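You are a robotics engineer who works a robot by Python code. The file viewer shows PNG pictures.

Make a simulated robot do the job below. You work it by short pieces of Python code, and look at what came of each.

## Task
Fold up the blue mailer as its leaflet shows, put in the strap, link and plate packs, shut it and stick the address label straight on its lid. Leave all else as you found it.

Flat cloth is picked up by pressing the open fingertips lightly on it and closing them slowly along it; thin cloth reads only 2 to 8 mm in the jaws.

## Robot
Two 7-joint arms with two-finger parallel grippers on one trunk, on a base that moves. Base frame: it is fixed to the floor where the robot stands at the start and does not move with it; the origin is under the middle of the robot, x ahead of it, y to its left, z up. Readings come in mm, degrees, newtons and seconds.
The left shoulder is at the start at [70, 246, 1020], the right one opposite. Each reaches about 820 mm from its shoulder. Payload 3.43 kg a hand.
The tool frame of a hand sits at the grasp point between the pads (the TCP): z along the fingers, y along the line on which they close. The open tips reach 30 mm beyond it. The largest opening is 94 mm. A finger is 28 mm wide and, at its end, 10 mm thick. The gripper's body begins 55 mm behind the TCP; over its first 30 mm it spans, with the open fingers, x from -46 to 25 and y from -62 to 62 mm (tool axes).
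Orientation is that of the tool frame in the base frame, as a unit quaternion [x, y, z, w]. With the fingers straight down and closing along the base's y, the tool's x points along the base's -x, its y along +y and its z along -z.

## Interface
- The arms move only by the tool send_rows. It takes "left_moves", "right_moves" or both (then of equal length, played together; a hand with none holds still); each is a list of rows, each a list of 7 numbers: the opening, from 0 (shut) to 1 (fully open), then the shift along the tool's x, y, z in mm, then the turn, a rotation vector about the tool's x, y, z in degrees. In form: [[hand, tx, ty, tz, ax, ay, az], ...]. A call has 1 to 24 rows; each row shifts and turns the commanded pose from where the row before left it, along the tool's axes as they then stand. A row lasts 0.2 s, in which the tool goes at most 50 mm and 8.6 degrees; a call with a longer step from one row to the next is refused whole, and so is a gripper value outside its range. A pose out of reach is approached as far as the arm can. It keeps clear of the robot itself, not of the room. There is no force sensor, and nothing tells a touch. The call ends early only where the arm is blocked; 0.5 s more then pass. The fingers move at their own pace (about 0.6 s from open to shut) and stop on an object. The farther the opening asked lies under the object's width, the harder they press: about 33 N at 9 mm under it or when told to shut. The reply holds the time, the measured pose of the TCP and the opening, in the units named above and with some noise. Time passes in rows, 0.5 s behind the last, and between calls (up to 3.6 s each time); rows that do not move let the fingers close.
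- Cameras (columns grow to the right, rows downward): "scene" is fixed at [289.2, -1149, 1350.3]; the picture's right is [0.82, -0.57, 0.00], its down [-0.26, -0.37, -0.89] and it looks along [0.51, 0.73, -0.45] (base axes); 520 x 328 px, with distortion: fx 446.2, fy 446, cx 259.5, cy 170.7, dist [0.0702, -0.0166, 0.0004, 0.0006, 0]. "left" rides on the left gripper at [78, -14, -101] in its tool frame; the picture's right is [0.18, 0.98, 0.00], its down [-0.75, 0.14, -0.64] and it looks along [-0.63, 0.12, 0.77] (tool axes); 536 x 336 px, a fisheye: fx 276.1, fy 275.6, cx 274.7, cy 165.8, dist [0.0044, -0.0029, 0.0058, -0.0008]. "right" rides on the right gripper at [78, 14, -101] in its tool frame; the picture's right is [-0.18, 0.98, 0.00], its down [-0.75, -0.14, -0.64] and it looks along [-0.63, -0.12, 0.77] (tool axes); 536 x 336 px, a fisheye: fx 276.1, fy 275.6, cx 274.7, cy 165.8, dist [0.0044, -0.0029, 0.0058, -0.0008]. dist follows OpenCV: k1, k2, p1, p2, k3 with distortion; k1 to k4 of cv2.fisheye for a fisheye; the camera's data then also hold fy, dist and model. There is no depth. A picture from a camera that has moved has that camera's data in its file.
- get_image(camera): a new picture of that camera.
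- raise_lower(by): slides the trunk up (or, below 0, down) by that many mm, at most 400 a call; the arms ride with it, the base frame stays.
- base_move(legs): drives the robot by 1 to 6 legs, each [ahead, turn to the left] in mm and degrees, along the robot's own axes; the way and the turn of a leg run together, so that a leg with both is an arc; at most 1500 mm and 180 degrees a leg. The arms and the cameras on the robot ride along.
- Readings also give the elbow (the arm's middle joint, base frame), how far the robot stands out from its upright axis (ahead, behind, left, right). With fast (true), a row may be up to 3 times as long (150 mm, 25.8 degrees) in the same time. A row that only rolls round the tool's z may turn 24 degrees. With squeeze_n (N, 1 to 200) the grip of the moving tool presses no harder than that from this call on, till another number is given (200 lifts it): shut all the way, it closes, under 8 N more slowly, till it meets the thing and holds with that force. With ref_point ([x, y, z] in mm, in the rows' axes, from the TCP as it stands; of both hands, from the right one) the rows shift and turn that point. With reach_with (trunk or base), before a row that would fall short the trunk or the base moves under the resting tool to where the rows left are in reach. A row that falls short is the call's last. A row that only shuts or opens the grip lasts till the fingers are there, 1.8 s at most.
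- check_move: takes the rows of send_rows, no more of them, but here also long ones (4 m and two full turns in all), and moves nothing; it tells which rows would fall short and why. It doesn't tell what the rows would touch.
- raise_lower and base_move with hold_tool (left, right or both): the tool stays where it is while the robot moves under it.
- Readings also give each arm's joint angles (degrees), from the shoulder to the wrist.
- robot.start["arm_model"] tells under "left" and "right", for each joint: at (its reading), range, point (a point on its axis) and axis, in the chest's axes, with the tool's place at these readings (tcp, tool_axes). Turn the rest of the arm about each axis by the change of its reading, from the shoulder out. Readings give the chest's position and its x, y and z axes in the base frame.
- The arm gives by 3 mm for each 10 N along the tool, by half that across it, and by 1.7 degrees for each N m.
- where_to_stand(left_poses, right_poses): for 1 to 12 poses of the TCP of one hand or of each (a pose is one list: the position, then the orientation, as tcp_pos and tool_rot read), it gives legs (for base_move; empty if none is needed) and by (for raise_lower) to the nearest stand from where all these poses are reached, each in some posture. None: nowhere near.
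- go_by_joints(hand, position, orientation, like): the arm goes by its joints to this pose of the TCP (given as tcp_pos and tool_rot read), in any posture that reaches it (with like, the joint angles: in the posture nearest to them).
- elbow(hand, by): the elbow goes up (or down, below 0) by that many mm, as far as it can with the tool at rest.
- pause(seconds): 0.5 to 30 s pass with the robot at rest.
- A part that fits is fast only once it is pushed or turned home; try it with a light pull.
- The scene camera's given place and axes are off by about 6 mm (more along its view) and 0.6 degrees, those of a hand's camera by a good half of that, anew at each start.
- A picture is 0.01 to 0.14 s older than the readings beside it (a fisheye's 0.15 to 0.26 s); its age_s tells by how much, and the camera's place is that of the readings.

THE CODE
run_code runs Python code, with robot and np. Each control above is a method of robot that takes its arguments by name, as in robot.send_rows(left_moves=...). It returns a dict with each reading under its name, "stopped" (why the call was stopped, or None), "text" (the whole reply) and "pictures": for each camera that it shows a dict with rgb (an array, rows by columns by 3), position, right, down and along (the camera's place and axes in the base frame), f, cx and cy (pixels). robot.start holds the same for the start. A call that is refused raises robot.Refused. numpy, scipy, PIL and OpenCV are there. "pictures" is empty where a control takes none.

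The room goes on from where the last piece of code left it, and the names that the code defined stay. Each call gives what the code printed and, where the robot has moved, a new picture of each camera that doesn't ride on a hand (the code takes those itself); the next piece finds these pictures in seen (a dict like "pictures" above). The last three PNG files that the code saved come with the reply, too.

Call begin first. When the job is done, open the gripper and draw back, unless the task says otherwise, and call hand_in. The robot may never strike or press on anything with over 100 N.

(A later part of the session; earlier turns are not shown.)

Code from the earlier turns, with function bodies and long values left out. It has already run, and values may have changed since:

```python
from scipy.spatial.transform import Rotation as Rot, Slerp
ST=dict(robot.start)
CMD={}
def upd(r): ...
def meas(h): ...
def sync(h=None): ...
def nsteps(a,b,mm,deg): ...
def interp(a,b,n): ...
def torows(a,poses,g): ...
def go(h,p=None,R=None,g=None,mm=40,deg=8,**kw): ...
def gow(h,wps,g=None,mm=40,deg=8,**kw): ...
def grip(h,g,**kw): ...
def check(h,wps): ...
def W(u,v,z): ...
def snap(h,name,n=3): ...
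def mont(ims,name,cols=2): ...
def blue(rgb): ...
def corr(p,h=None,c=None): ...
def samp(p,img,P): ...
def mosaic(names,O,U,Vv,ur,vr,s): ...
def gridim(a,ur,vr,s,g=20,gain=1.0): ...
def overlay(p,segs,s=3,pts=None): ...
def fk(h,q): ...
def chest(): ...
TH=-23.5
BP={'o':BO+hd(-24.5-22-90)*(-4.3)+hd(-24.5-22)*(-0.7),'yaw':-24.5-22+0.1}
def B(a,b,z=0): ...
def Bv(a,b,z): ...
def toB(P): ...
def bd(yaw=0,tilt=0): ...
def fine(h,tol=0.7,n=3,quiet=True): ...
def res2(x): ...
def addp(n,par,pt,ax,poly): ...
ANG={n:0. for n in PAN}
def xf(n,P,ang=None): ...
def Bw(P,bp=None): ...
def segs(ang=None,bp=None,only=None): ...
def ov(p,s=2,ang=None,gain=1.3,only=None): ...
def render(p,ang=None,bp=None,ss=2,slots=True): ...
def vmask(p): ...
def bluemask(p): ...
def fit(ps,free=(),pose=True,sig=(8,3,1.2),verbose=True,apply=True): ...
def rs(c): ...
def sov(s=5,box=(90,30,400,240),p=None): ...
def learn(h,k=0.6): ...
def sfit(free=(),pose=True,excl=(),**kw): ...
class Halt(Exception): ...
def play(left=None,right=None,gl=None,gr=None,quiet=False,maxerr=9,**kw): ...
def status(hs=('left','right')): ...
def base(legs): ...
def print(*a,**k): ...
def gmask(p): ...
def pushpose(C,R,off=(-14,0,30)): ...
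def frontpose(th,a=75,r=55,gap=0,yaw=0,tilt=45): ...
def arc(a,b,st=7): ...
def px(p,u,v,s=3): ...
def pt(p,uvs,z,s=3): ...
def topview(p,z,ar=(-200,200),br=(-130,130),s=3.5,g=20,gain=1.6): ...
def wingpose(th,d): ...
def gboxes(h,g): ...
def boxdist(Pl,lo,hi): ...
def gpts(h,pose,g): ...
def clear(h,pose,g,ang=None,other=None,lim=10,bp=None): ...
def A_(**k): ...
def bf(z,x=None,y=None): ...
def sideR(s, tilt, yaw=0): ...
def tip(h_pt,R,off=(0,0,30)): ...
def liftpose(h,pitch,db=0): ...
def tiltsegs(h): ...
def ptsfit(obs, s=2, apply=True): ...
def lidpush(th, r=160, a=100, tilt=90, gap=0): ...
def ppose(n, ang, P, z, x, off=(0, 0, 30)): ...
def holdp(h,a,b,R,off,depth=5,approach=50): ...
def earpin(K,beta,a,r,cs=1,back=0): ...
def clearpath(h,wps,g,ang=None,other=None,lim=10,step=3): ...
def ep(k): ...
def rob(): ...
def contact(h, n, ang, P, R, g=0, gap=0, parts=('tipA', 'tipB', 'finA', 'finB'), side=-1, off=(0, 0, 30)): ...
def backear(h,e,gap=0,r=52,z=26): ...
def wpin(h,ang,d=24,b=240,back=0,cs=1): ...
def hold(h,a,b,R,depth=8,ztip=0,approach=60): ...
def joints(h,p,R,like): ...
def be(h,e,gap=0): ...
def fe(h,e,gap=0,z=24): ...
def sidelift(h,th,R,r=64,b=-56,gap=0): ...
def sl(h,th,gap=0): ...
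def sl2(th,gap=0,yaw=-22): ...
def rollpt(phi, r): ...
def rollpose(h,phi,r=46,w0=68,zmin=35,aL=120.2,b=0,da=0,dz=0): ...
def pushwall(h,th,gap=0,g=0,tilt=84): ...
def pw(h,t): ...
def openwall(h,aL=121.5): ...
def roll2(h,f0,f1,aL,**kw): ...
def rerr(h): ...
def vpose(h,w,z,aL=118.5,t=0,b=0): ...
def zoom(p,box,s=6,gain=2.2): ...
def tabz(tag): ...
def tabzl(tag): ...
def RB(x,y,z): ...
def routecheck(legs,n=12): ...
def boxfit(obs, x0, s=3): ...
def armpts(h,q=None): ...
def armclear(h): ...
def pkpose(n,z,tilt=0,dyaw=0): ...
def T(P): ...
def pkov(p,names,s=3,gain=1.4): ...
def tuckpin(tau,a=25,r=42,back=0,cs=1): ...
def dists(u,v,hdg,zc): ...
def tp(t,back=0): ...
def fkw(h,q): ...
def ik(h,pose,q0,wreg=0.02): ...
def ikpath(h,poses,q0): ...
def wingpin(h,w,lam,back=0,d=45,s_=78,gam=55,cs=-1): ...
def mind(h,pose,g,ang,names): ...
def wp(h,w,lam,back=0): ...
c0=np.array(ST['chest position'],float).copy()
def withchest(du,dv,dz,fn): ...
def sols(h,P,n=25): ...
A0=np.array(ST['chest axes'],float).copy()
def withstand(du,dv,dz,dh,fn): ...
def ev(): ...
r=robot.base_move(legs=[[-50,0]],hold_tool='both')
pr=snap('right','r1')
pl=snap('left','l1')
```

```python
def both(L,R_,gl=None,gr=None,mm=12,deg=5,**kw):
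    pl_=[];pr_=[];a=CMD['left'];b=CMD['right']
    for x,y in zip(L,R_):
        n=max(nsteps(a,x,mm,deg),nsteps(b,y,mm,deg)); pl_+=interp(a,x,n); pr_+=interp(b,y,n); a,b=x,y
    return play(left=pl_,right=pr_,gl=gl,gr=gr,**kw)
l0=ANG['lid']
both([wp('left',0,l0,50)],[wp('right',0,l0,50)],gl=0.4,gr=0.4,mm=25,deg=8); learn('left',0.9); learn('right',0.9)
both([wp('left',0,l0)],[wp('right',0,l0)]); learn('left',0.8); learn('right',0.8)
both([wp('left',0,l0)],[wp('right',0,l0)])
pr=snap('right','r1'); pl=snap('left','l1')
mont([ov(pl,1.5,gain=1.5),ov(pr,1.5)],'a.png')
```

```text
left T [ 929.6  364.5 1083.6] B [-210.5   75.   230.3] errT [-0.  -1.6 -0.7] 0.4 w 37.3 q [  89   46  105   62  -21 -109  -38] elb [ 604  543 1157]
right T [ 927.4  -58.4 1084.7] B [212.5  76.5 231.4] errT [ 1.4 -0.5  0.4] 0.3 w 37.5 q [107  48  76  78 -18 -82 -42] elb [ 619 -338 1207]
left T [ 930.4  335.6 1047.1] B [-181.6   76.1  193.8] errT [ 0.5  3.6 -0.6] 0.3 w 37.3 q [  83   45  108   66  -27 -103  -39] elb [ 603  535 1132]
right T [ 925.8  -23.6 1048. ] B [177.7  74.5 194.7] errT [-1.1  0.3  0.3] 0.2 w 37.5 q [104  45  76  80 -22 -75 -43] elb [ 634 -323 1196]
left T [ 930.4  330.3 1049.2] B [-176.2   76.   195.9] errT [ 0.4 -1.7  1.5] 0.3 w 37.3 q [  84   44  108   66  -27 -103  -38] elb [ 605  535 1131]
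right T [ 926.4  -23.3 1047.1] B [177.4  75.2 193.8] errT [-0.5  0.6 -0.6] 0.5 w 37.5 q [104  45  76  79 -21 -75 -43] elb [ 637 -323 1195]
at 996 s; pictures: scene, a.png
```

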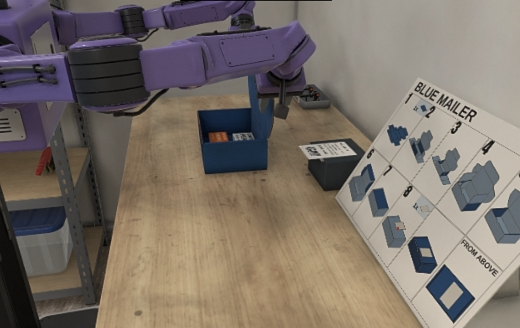

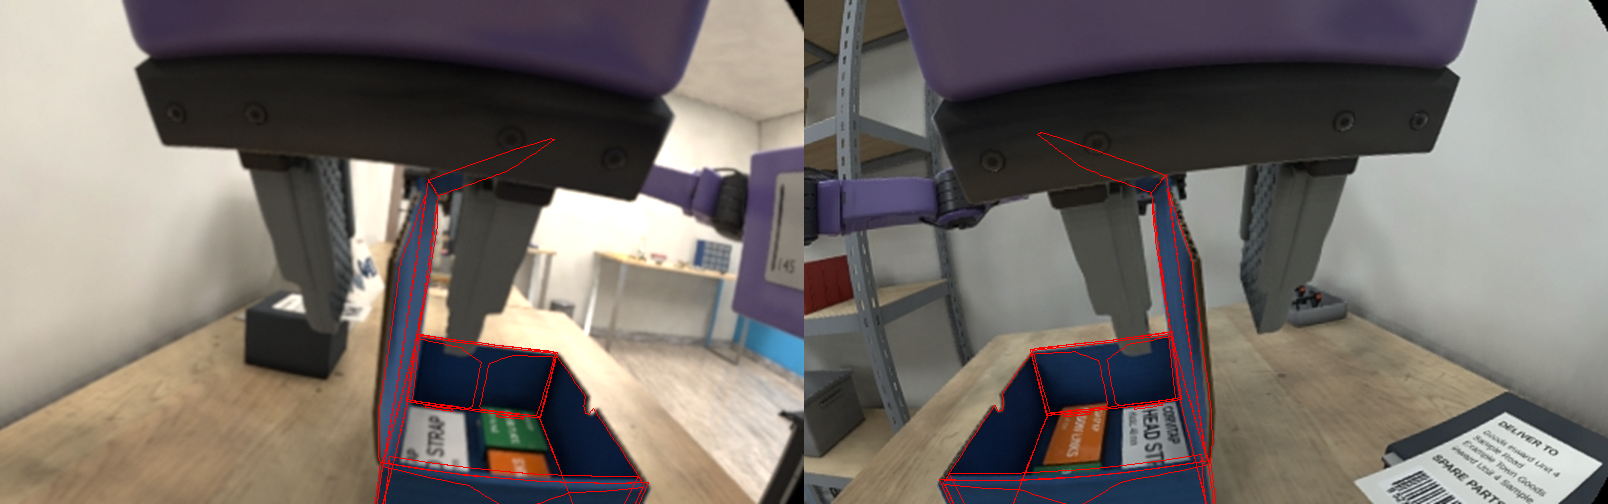

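```python
play(left=[CMD['left']],right=[CMD['right']],gl=0,gr=0)
BP['o']=BP['o']+Bv(52,0,0)
both([wp('left',0,l0)],[wp('right',0,l0)],mm=6)
seq=[(w,l0) for w in arc(0,97,12)[1:]]+[(97,l) for l in (10,20,30)]+[(95,38),(93,45)]
for h in('left','right'): print(h,check(h,[wp(h,w,l) for w,l in seq]+[wp(h,93,45,45)])['text'])
print(robot.check_move(**{h+'_moves':torows(CMD[h],[wp(h,w,l) for w,l in seq],0) for h in('left','right')})['text'])
pr=snap('right','r1'); pl=snap('left','l1')
mont([ov(pl,1.5,gain=1.5),ov(pr,1.5)],'a.png'); sov(5,box=(170,10,350,200)).save('s.png')
```

```text
left T [ 928.1  333.5 1050.3] B [-179.5   73.7  197. ] errT [-1.9  1.5  2.6] 0.5 w 2.2 q [  84   44  108   66  -26 -104  -39] elb [ 606  535 1132]
right T [ 925.9  -22.3 1050. ] B [176.3  74.6 196.7] errT [-1.   1.6  2.3] 0.6 w 2.4 q [104  45  76  79 -21 -76 -43] elb [ 634 -323 1196]
left T [ 929.1  281.6 1050.8] B [-179.6   75.2  197.5] errT [-0.5  1.6  3.1] 0.4 w 2.2 q [ 85  41 106  69 -30 -97 -36] elb [ 616  520 1138]
right T [ 926.2  -73.5 1049.7] B [175.5  75.4 196.4] errT [-0.2  2.4  2. ] 0.7 w 2.4 q [104  50  75  78 -18 -81 -46] elb [ 618 -344 1193]
left every row is in reach
right every row is in reach
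every row is in reach
at 1000 s; pictures: scene, a.png, s.png
```

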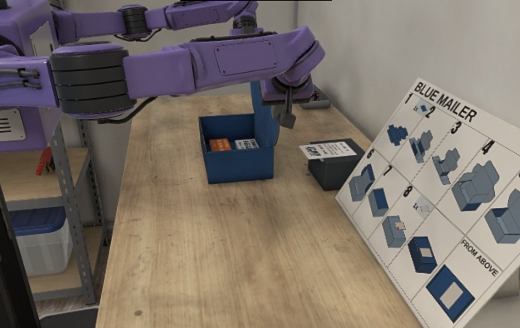

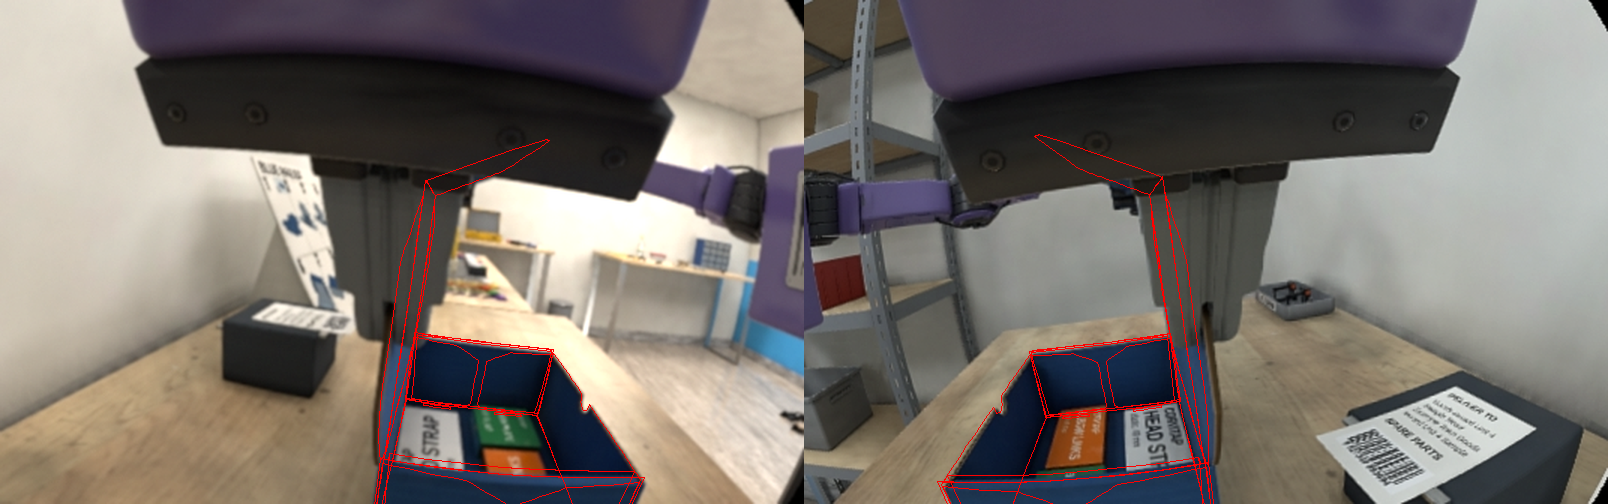

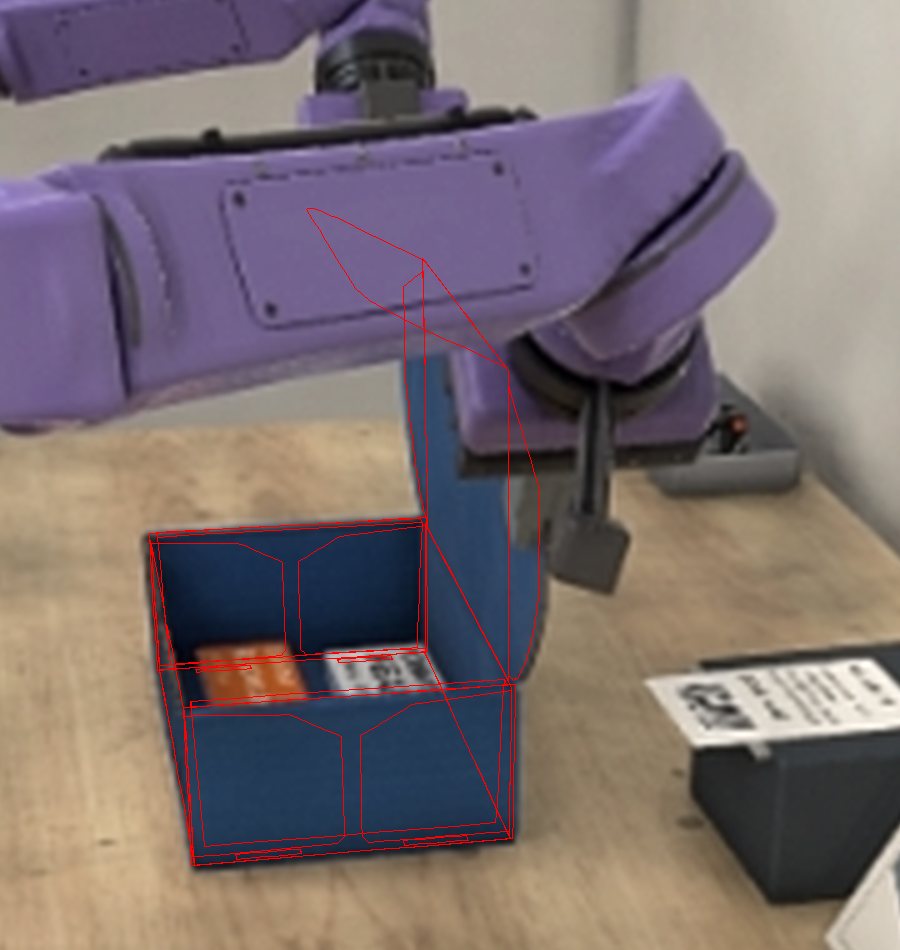

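```python
ws=arc(0,50,5)[1:]
both([wp('left',w,l0) for w in ws],[wp('right',w,l0) for w in ws],deg=5.1); ANG.update(Wr=50,Wl=50)
pr=snap('right','r1'); pl=snap('left','l1'); ims=[ov(pl,1.5,gain=1.5),ov(pr,1.5)]
ws=arc(50,97,5)[1:]
both([wp('left',w,l0) for w in ws],[wp('right',w,l0) for w in ws],deg=5.1); ANG.update(Wr=97,Wl=97)
pr=snap('right','r1'); pl=snap('left','l1')
mont(ims+[ov(pl,1.5,gain=1.5),ov(pr,1.5)],'a.png'); sov(5,box=(170,10,350,200)).save('s.png'); print(rerr('left'),rerr('right'))
```

```text
left T [ 874.5  256.9 1049.9] B [-154.4   20.8  196.6] errT [-1.9 -0.2  3. ] 0.5 w 2.2 q [ 91  60  95 115 -82 -61  31] elb [ 543  585 1157]
right T [ 873.4  -51.1 1049.5] B [153.6  22.4 196.2] errT [-0.3  1.   2.6] 0.5 w 2.4 q [125  62  58 120 -82 -46  35] elb [ 554 -385 1227]
left T [ 856.5  206.  1048.8] B [-103.3    3.2  195.5] errT [-2.9  0.8  2.2] 0.7 w 2.2 q [ 100   39   86  118  -94 -101  117] elb [ 620  511 1191]
right T [ 856.6    1.5 1049.4] B [101.2   5.2 196.1] errT [-0.9  1.4  2.8] 0.5 w 2.4 q [131  33  55 121 -89 -80 124] elb [ 613 -274 1309]
[-0.4  0.  -0.6] [0.1 0.2 0.4]
at 1007 s; pictures: scene, a.png, s.png
```

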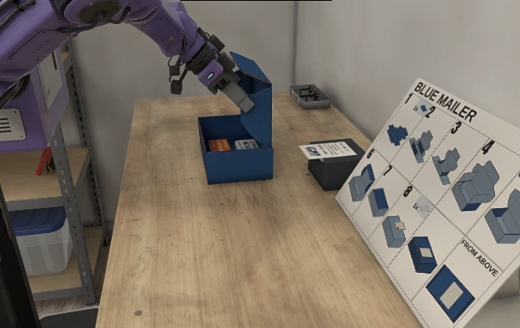

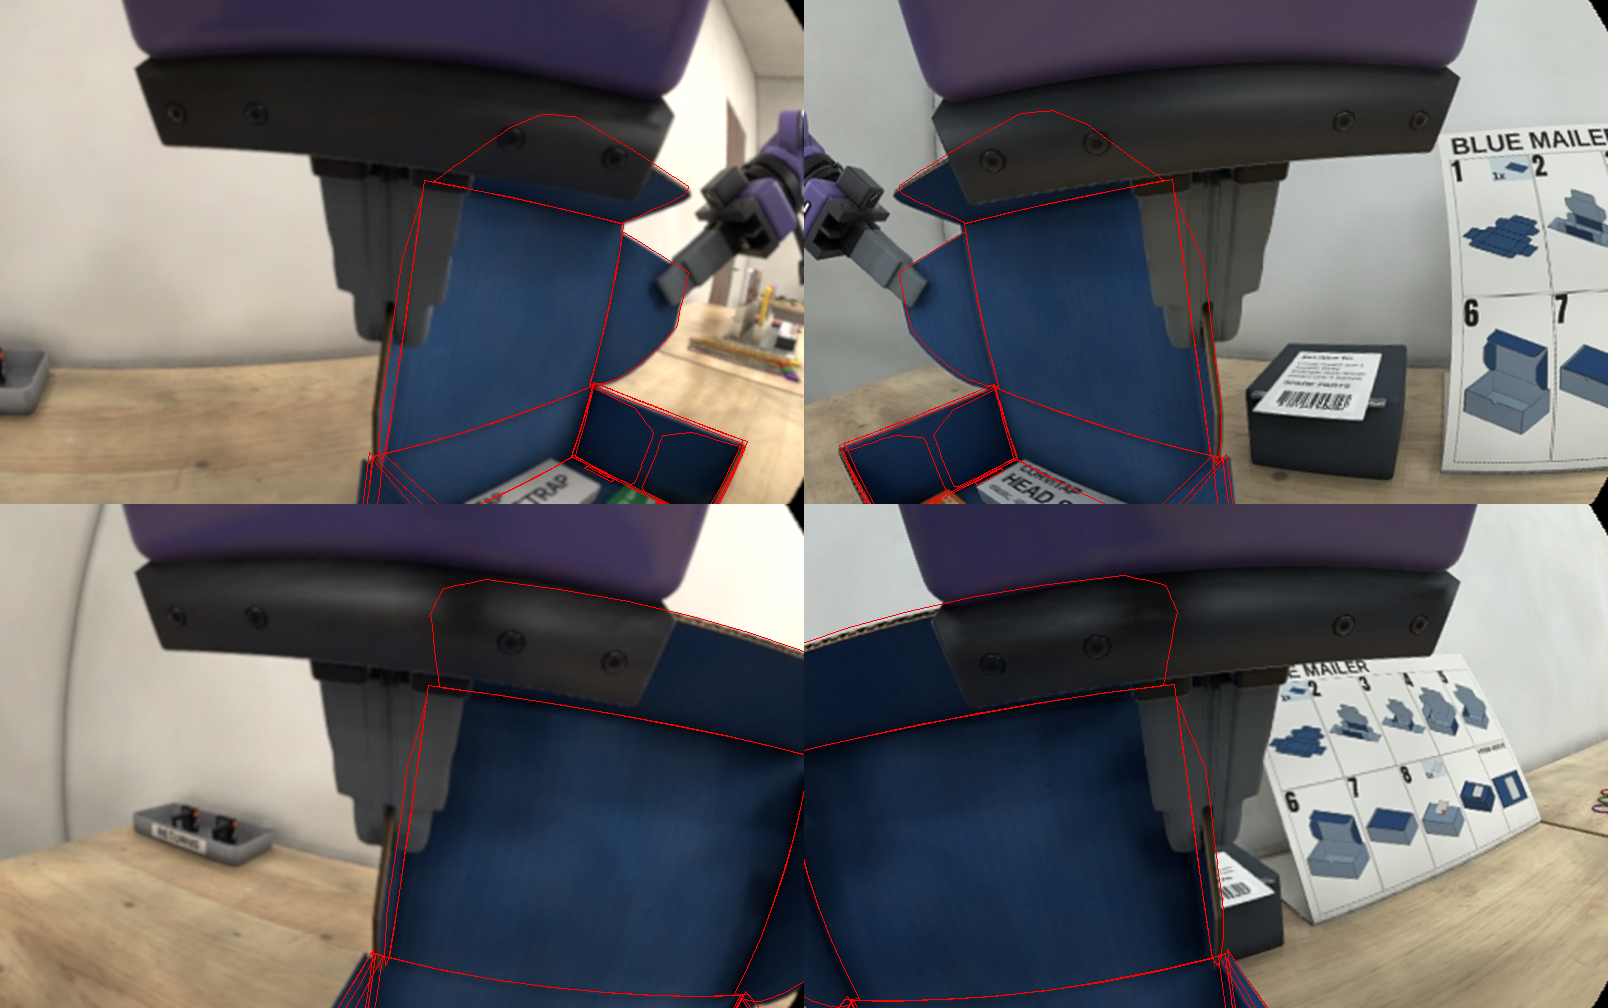

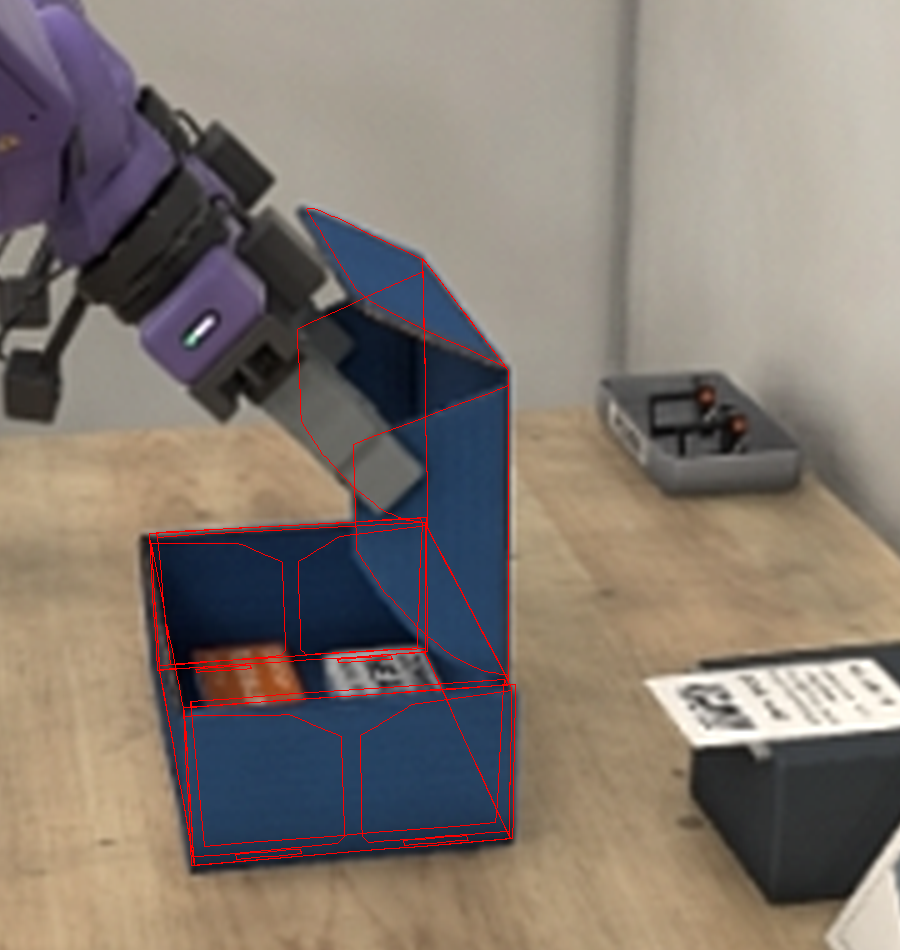

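```python
ls=arc(l0,30,3.5)[1:]
both([wp('left',97,l) for l in ls],[wp('right',97,l) for l in ls]); ANG['lid']=30
pr=snap('right','r1'); pl=snap('left','l1')
mont([ov(pl,1.5,gain=1.8),ov(pr,1.5,gain=1.8),zoom(pl,(190,180,390,336),4),zoom(pr,(150,180,350,336),4)],'a.png'); sov(5,box=(170,50,350,200)).save('s.png'); print(rerr('left'),rerr('right'))
```

```text
left T [ 810.2  204.  1001.2] B [-100.9  -43.1  147.9] errT [-1.8 -1.6  3.2] 0.5 w 2.2 q [  90   39   71  134 -136 -115  147] elb [ 620  513 1141]
right T [ 811.9    0.4 1000.1] B [102.7 -39.6 146.8] errT [ 1.7 -0.2  2.1] 0.4 w 2.4 q [ 119   26   47  135 -120 -113  173] elb [ 657 -245 1263]
[-0.1  0.4  0.2] [0.3 0.2 0.2]
at 1011 s; pictures: scene, a.png, s.png
```

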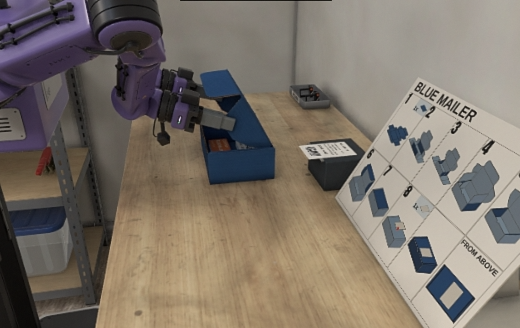

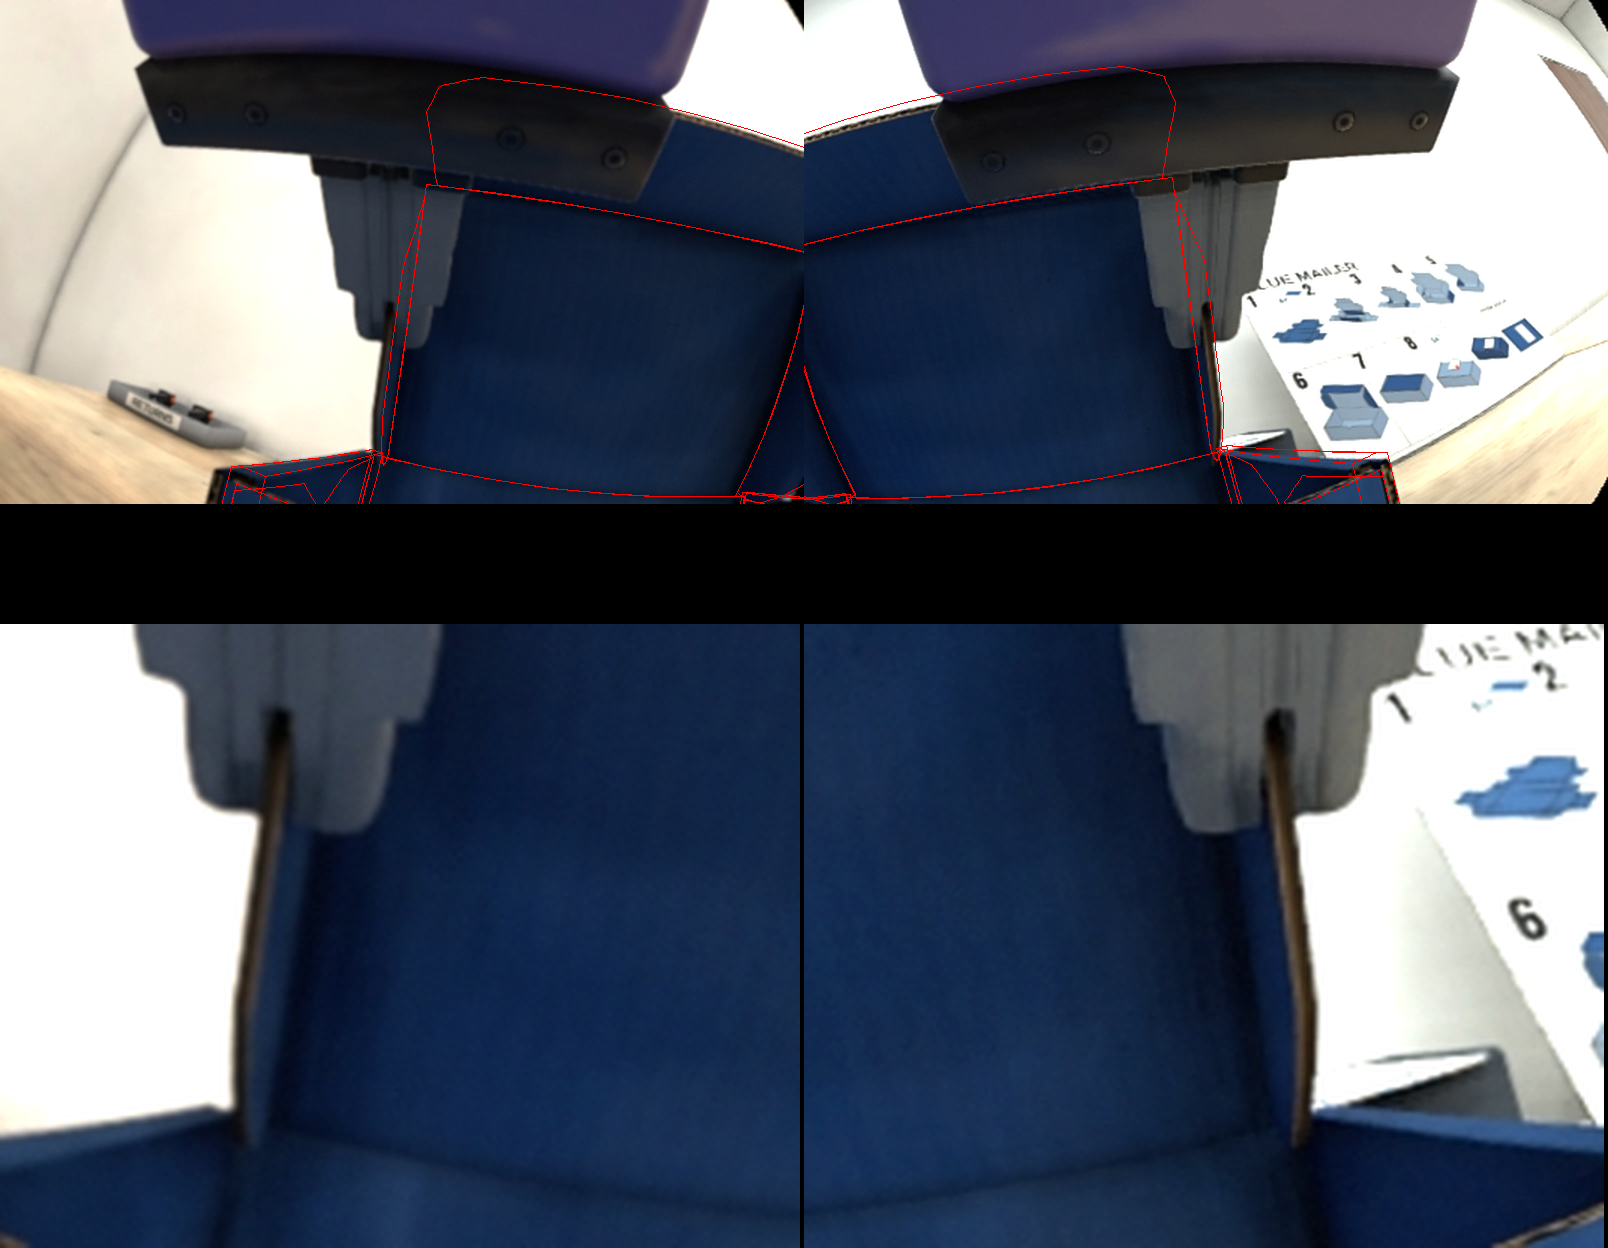

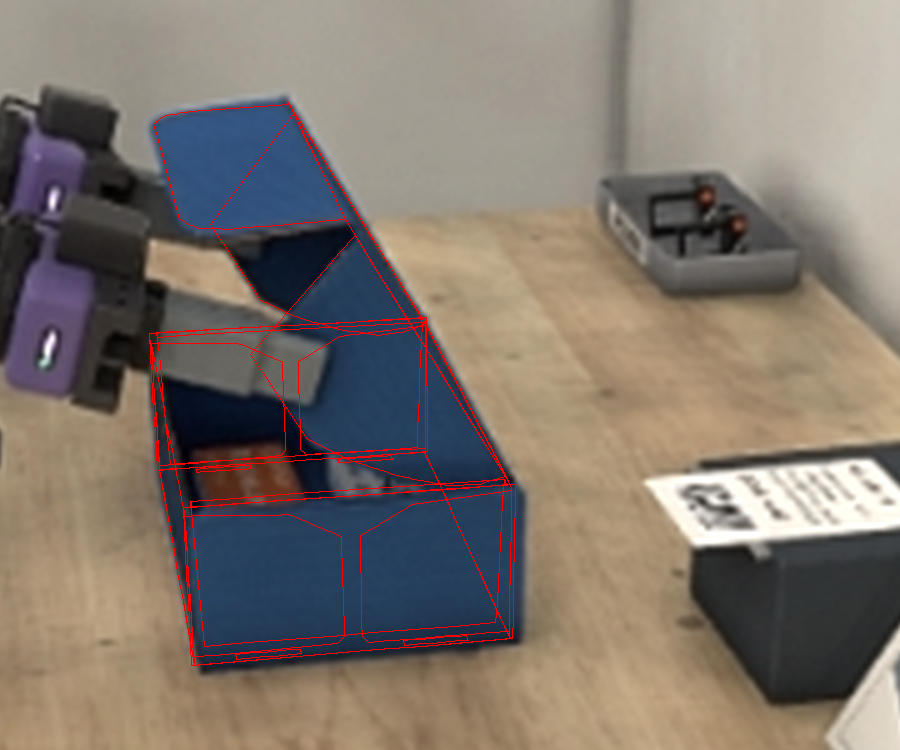

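```python
seq=[(96,34),(95,38),(94,42),(94,46)]
print(robot.check_move(**{h+'_moves':torows(CMD[h],[wp(h,w,l) for w,l in seq]+[wp(h,94,46,45)],0) for h in('left','right')})['text'])
both([wp('left',*q) for q in seq],[wp('right',*q) for q in seq],deg=3); ANG.update(lid=46,Wr=94,Wl=94)
pr=snap('right','r1'); pl=snap('left','l1')
mont([ov(pl,1.5,gain=1.8),ov(pr,1.5,gain=1.8)],'a.png'); sov(5,box=(150,50,350,200)).save('s.png'); print(rerr('left'),rerr('right'))
```

```text
every row is in reach
left T [795.  207.7 966.1] B [-104.5  -58.3  112.8] errT [-2.8 -1.6  3.3] 0.5 w 2.2 q [  83   37   60  130 -160 -123  158] elb [ 622  508 1104]
right T [795.   -2.5 965.3] B [105.7 -56.4 112. ] errT [-1.   0.4  2.5] 0.5 w 2.4 q [  89   34   53  132 -146 -136  173] elb [ 665 -278 1130]
[-0.3  0.3  0. ] [0.1 0.  0.4]
at 1014 s; pictures: scene, a.png, s.png
```

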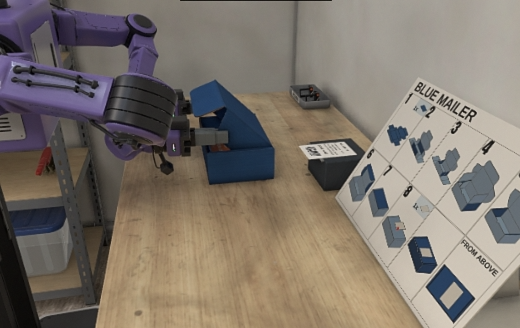

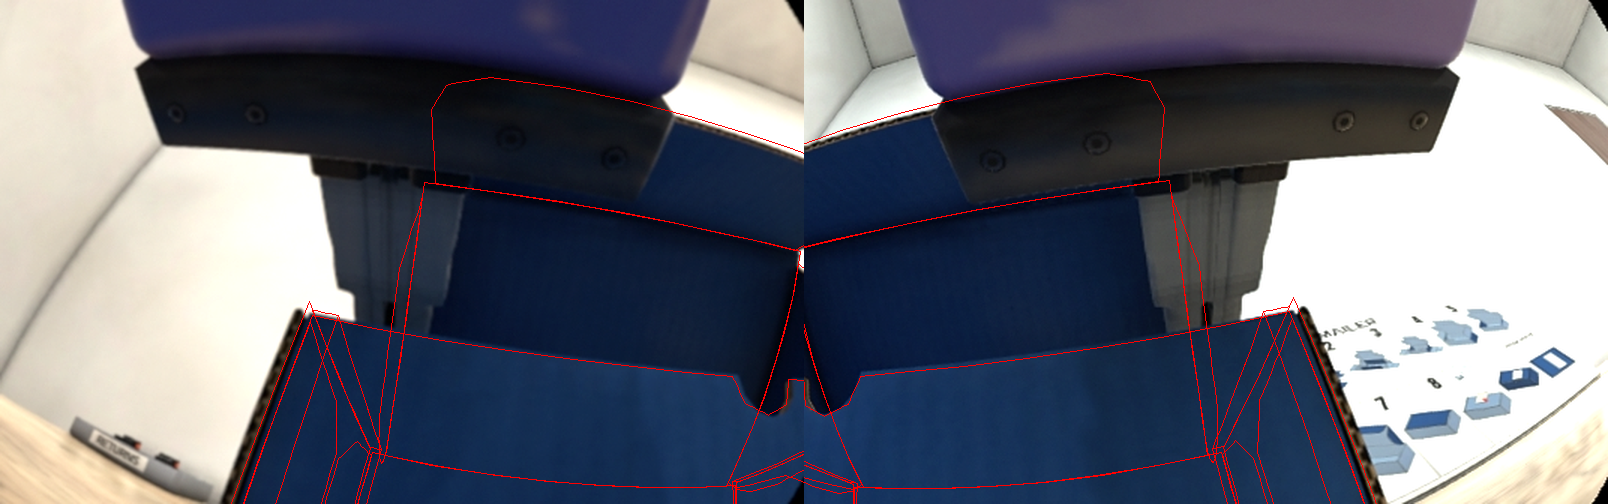

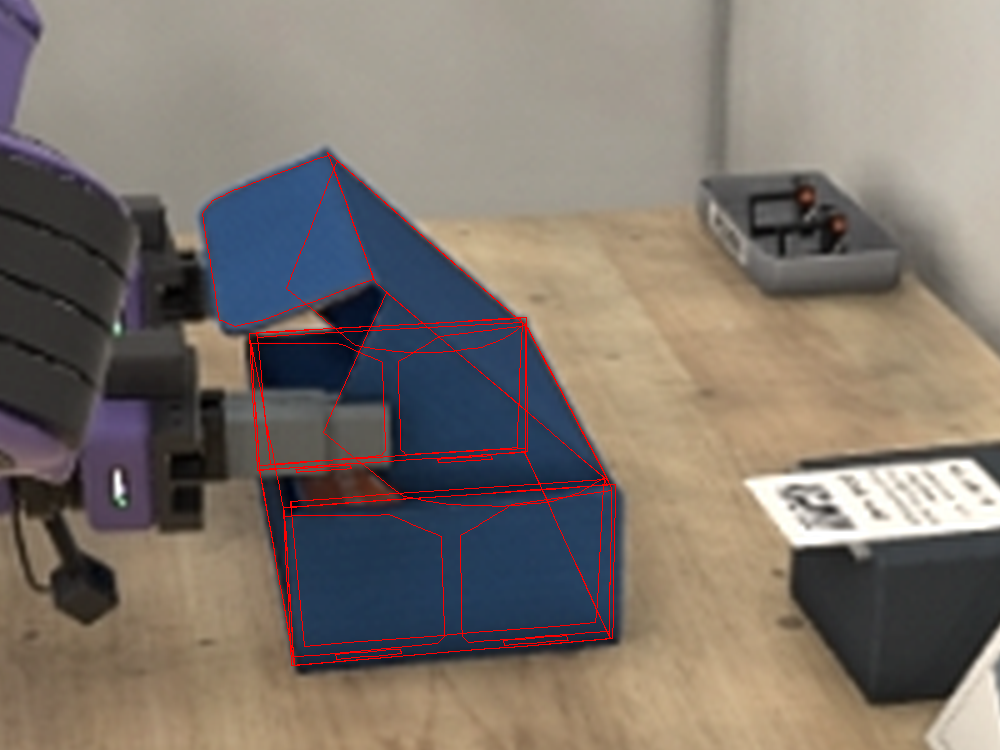

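```python
def lidpt(s,d,lam,a=0):
    l=np.radians(lam); return np.array([a,76.2-s*np.sin(l)-d*np.cos(l),77.5+s*np.cos(l)-d*np.sin(l)])
def strad(tau,lam,ru=35,rt=50,a=22,back=0,extra=0,dU=0):
    t=np.radians(tau); U=lidpt(149-ru,-2.6-dU,lam,a); Lw=lidpt(149+rt*np.cos(t)+2.6*np.sin(t),rt*np.sin(t)-2.6*np.cos(t),lam,a)
    y=Lw-U; w=np.linalg.norm(y); y/=w; z=np.array([0,-y[2],y[1]]); z*=1 if z[2]<0 else -1
    R=bf(z,x=(1,0,0)); M=(U+Lw)/2+y*extra/2-z*back
    return tip(M,R),(w+extra)/94
for tau,lam in ((58,46),(75,46),(90,48),(108,50),(108,62),(108,66)):
    P,g=strad(tau,lam); print(tau,lam,toB(P[0]),round(g*94,1),clear('right',P,g,A_(tuck=tau,lid=lam),lim=12))
P,g=strad(56,46); P0=strad(56,46,back=45)[0]
wl=[wp('right',94,46,55),(B(215,-105,135),None),(B(235,-70,220),bd(20,40)),(B(170,-55,290),bd(85,5)),P0]
clearpath('right',wl,0.25,other=(meas('left'),0),lim=12,step=2)
print(check('right',wl+[P]+[strad(t,l)[0] for t,l in ((75,46),(90,48),(108,50),(108,62),(108,66))])['text'])
print(clear('right',P,g,other=(meas('left'),0),lim=25))
```

```text
58 46 [ 22.  -37.1 194.6] 77.2 lid-tipB:-1 tuck-tipA:-1
75 46 [ 22. -40. 188.] 71.2 lid-tipB:-1 tuck-tipA:-1
90 48 [ 22.  -44.8 178. ] 64.7 lid-tipB:-1 tuck-tipA:-1
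108 50 [ 22.  -47.7 167.1] 55.5 lid-tipB:-0 tuck-tipA:-1
108 62 [ 22.  -63.6 139.4] 55.5 lid-tipB:-0 tuck-tipA:-0
108 66 [ 22.  -67.6 129.5] 55.5 F-tipA:4 lid-tipB:-1 tuck-tipA:-0
  row 0 / 26 Wr-tipA:10 Sr-tipB:12 Pr-tipB:11
right hand would fall short: row 2, 3, 4, 5, 6, 7, 8, 9, 10 (row 2: joint 4 at its end (1 is at the shoulder); short by 65.0 mm and 0.0 degrees; another posture of the arm reaches the last pose; with reach_with the robot looks for a place from which the rows are in reach)
lid-tipB:-1 tuck-tipA:4
at 1014 s; pictures: scene
```

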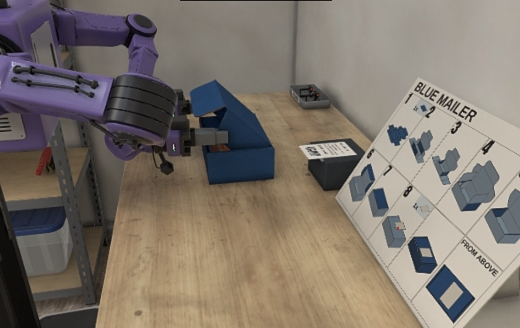

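```python
rest=[P0,P]+[strad(t,l)[0] for t,l in ((75,46),(90,48),(108,50),(108,62),(108,66))]
for wl in ([wp('right',94,46,42),(B(165,-88,118),bd(12,76)),(B(225,-40,170),bd(40,50)),(B(200,-40,280),bd(80,10))],
           [wp('right',94,46,42),(B(150,-92,112),bd(5,72)),(B(200,-50,150),bd(20,50)),(B(225,-20,200),bd(55,35)),(B(200,-40,280),bd(80,10))]):
    clearpath('right',wl+[P0],0.22,other=(meas('left'),0),lim=12,step=1)
    print(check('right',wl+rest)['text'])
```

```text
row 0 / 22 Wr-tipA:9 Sr-tipB:12 Pr-tipB:11
  row 1 / 22 Pr-tipB:11
  row 2 / 22 Wr-tipA:7
right hand would fall short: row 2, 3, 4, 5, 6, 7, 8 (row 2: joint 4 at its end (1 is at the shoulder); short by 31.0 mm and 11.0 degrees; another posture of the arm reaches the last pose; with reach_with the robot looks for a place from which the rows are in reach)
  row 0 / 24 Wr-tipA:9 Sr-tipB:12 Pr-tipB:11
  row 1 / 24 Pr-tipB:11
  row 2 / 24 Wr-tipA:7 Pr-tipA:10 Ir-tipA:11
  row 3 / 24 Wr-tipA:9 Sr-tipA:9 Pr-tipA:7 Ir-tipA:9
  row 4 / 24 Sr-tipA:9 Pr-tipA:9
right hand would fall short: row 2, 3, 4, 5, 6, 7, 8 (row 2: joint 4 at its end (1 is at the shoulder); short by 20.0 mm and 8.0 degrees; another posture of the arm reaches the last pose; with reach_with the robot looks for a place from which the rows are in reach)
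at 1014 s; pictures: scene
```

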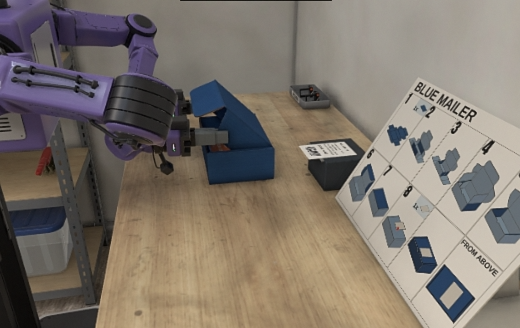

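```python
cl,cr=CMD['left'],CMD['right']; ml,mr=meas('left'),meas('right')
r=robot.base_move(legs=[[-70,0]],hold_tool='both'); upd(r); sync(); print(r['stopped'],rob()); status()
print(toB(meas('left')[0])-toB(ml[0]),toB(meas('right')[0])-toB(mr[0]))
wl=[wp('right',94,46,50),(B(165,-98,122),bd(10,78)),(B(225,-50,175),bd(40,50)),(B(200,-40,280),bd(80,10))]
clearpath('right',wl+[P0],0.22,other=(meas('left'),0),lim=12,step=1)
print(check('right',wl+rest)['text'])
sov(5,box=(150,50,350,200)).save('s.png')
```

```text
None [254.9  90.2   0. ]
left T [792.5 209.5 964.9] B [-106.2  -60.8  111.6] errT [0. 0. 0.] 0.0 w 2.2 q [  90   34   58  119 -162 -108  155] elb [ 564  492 1135]
right T [793.1  -1.5 964.9] B [104.7 -58.4 111.6] errT [0. 0. 0.] 0.0 w 2.4 q [  97   30   50  121 -149 -120  168] elb [ 602 -265 1163]
[-1.7 -2.6 -1.2] [-1.  -2.  -0.4]
  row 0 / 23 Wr-tipB:8 Pr-tipB:12
  row 1 / 23 Pr-tipB:11
right hand would fall short: row 3, 4, 5, 6, 7, 8, 9, 10, 11 (row 3: joint 5, 7 at its end (1 is at the shoulder); short by 85.0 mm and 37.0 degrees; another posture of the arm reaches the last pose; with reach_with the robot looks for a place from which the rows are in reach)
at 1017 s; pictures: scene, s.png
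```

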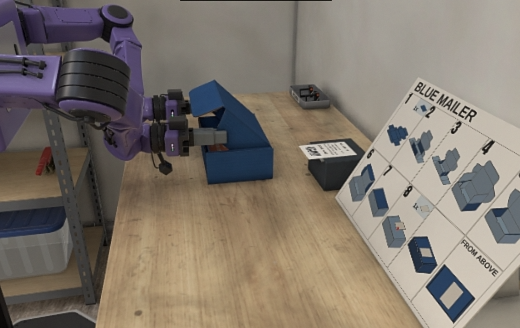

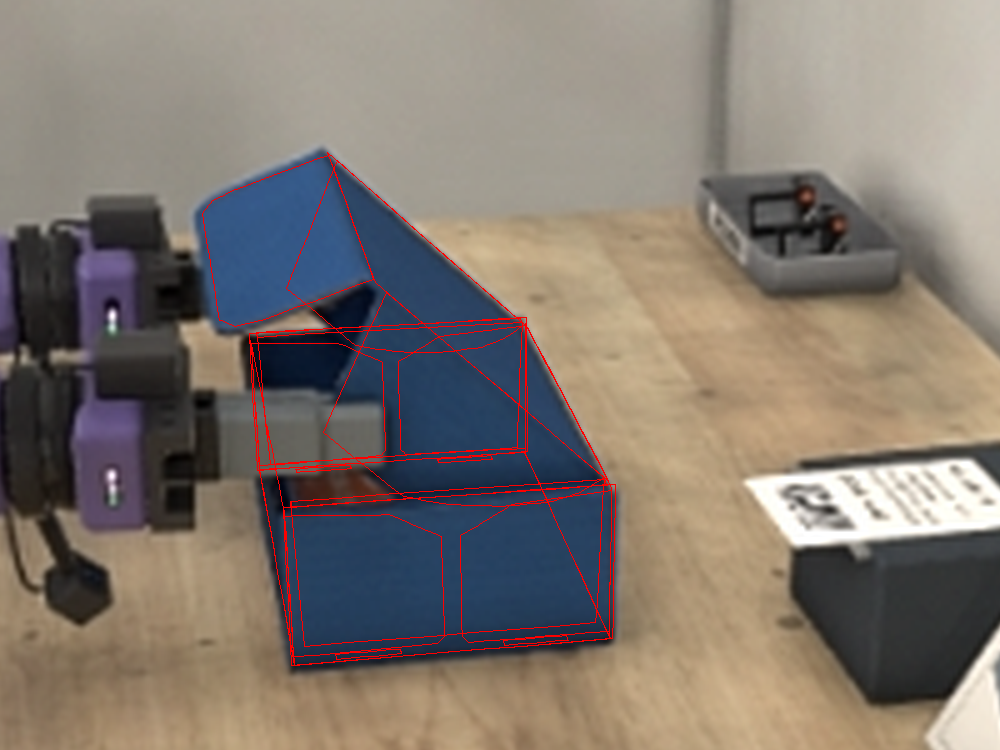

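```python
BP['o']=BP['o']+Bv(-1.3,-2.3,0)
P,g=strad(56,46); P0=strad(56,46,back=45)[0]
rest=[P0,P]+[strad(t,l)[0] for t,l in ((75,46),(90,48),(108,50),(108,62),(108,66))]
e0=wp('right',94,46,50)
for wl in ([e0,(e0[0]+Bv(30,0,10),bd(-4,75)),(B(175,-85,170),bd(-4,45)),(B(215,-40,230),bd(30,25)),(B(190,-40,290),bd(80,5))],
           [e0,(e0[0]+Bv(10,-25,10),bd(-4,70)),(B(130,-130,200),bd(-4,30)),(B(140,-110,270),bd(40,10)),(B(100,-70,300),bd(85,0))]):
    clearpath('right',wl+[P0],0.22,other=(meas('left'),0),lim=12,step=1)
    print(check('right',wl+rest)['text'])
```

```text
row 0 / 25 Wr-tipB:9 Pr-tipB:12
  row 1 / 25 Pr-tipB:11
every row is in reach
  row 0 / 27 Wr-tipB:9 Pr-tipB:12
  row 1 / 27 Pr-tipB:11
  row 7 / 27 tuck-tipA:11
  row 8 / 27 tuck-tipA:8
every row is in reach
at 1017 s; pictures: scene
```

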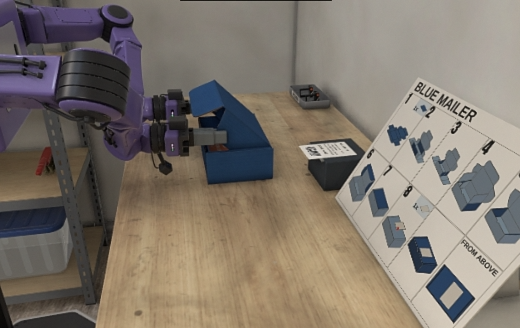

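```python
grip('right',8/94,quiet=True); grip('right',14/94,quiet=True); grip('right',21/94,quiet=True)
go('right',*e0,mm=12)
s1=sov(5,box=(150,50,350,200))
wl=[(e0[0]+Bv(30,0,10),bd(-4,75)),(B(175,-85,170),bd(-4,45)),(B(215,-40,230),bd(30,25)),(B(190,-40,290),bd(80,5))]
gow('right',wl,mm=30); go('right',*P0,g=g); learn('right',0.9)
pr=snap('right','r1'); ov(pr,3,gain=1.4).save('a.png'); s1.save('s.png')
```

```text
right T [743.3   1.  963.6] B [ 104.  -105.9  110.3] errT [-0.6 -0.3 -0.2] 0.2 w 21.4 q [  90   32   53  128 -146 -133  171] elb [ 601 -272 1136]
right T [ 808.2  -83.2 1142.4] B [187.6 -40.2 289.1] errT [-0.2  2.4 -0.9] 0.3 w 21.4 q [ 124   40   72   84  -25 -114    2] elb [ 546 -310 1275]
right T [ 822.3   81.3 1091.1] B [ 22.9 -27.6 237.8] errT [ 0.5 -1.  -1.7] 0.2 w 78.0 q [ 112    6   74   53  -14 -124    1] elb [ 609 -142 1254]
at 1026 s; pictures: scene, a.png, s.png
```

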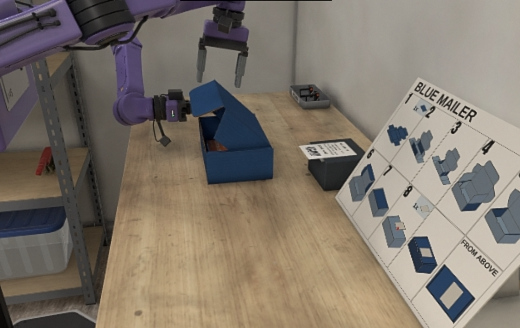

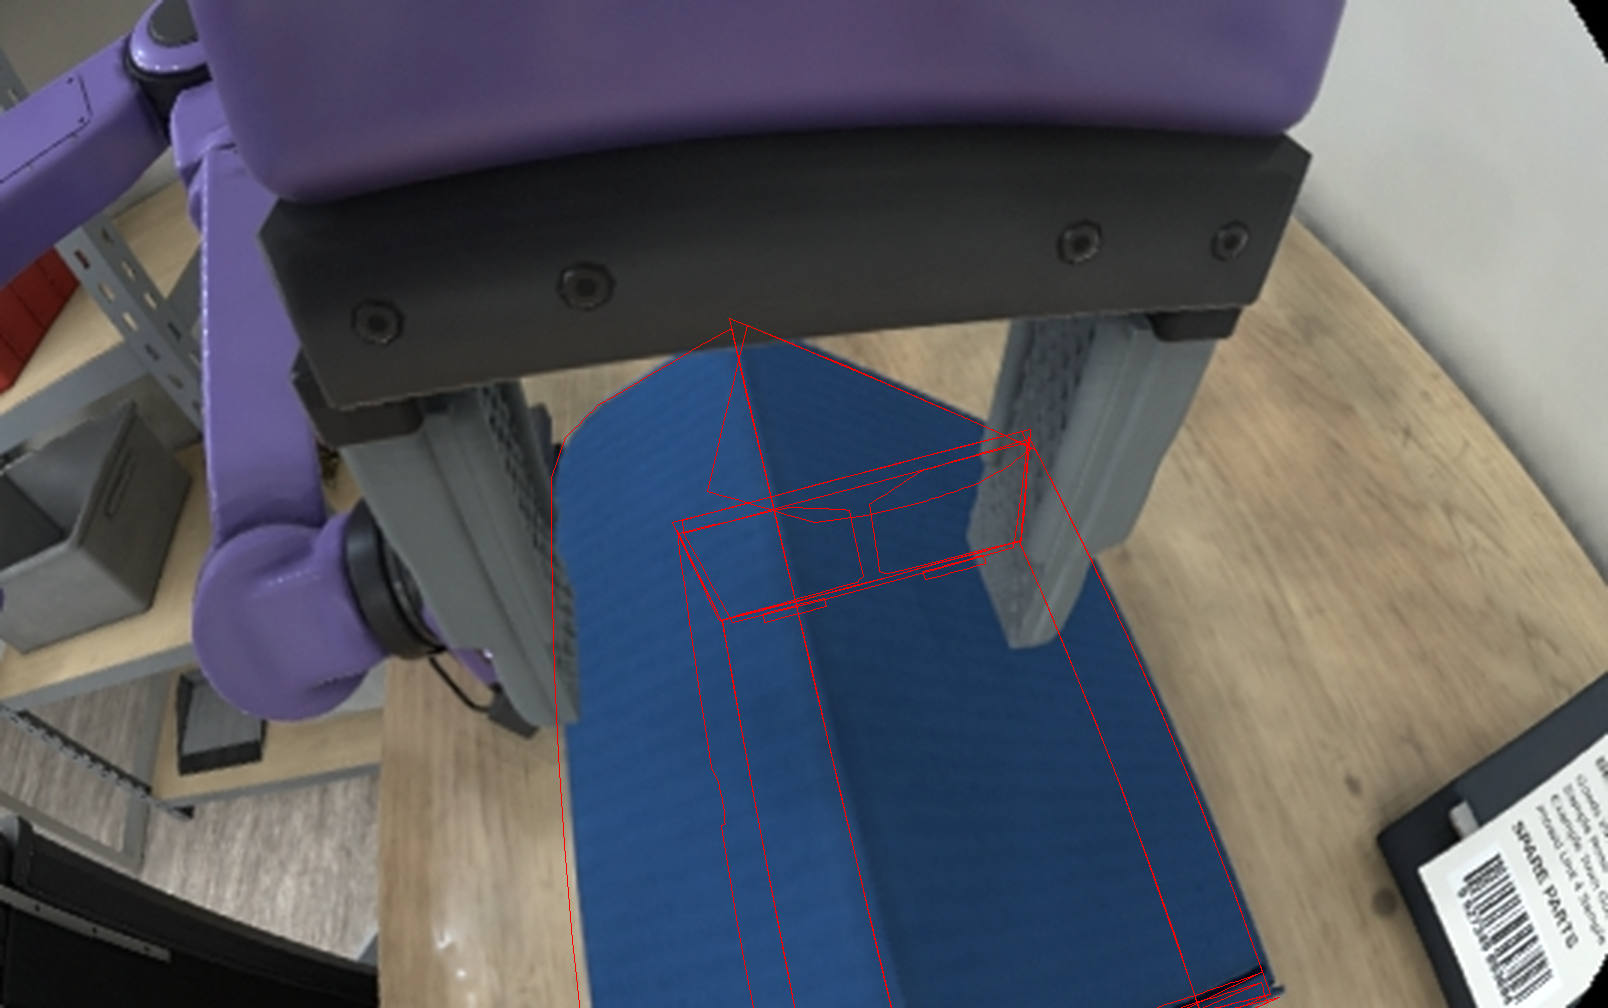

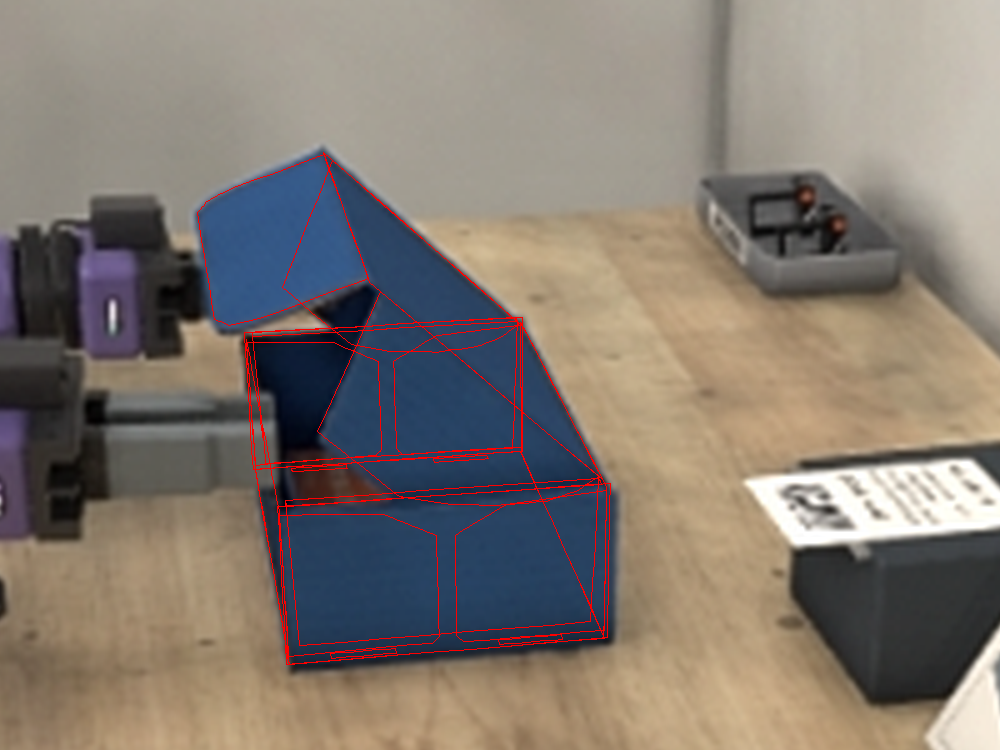

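```python
BP['yaw']+=0.7; BP['o']=BP['o']+Bv(0,1.2,0)
P,g=strad(56,46,dU=1.0)
go('right',*strad(56,46,back=10)[0],g=g,mm=12,quiet=True); learn('right',0.8)
go('right',*P,mm=4)
e1=(CMD['left'][0]-CMD['left'][1].apply([0,0,50]),CMD['left'][1])
wl=[e1,(e1[0]+Bv(-30,0,10),bd(4,75)),(B(-175,-85,170),bd(4,45)),(B(-215,-40,200),bd(-30,30)),(B(-220,-10,190),bd(-80,20))]
clearpath('left',wl,0.22,other=(meas('right'),g),lim=12,step=1); print(check('left',wl)['text'])
sov(5,box=(150,30,350,200)).save('s.png')
```

```text
right T [ 814.9   83.  1049.1] B [ 20.9 -36.5 195.8] errT [0.1 1.1 0.1] 0.5 w 78.0 q [ 109    9   72   60  -20 -116   -2] elb [ 614 -154 1238]
  row 0 / 20 Wl-tipA:8
every row is in reach
at 1028 s; pictures: scene, s.png
```

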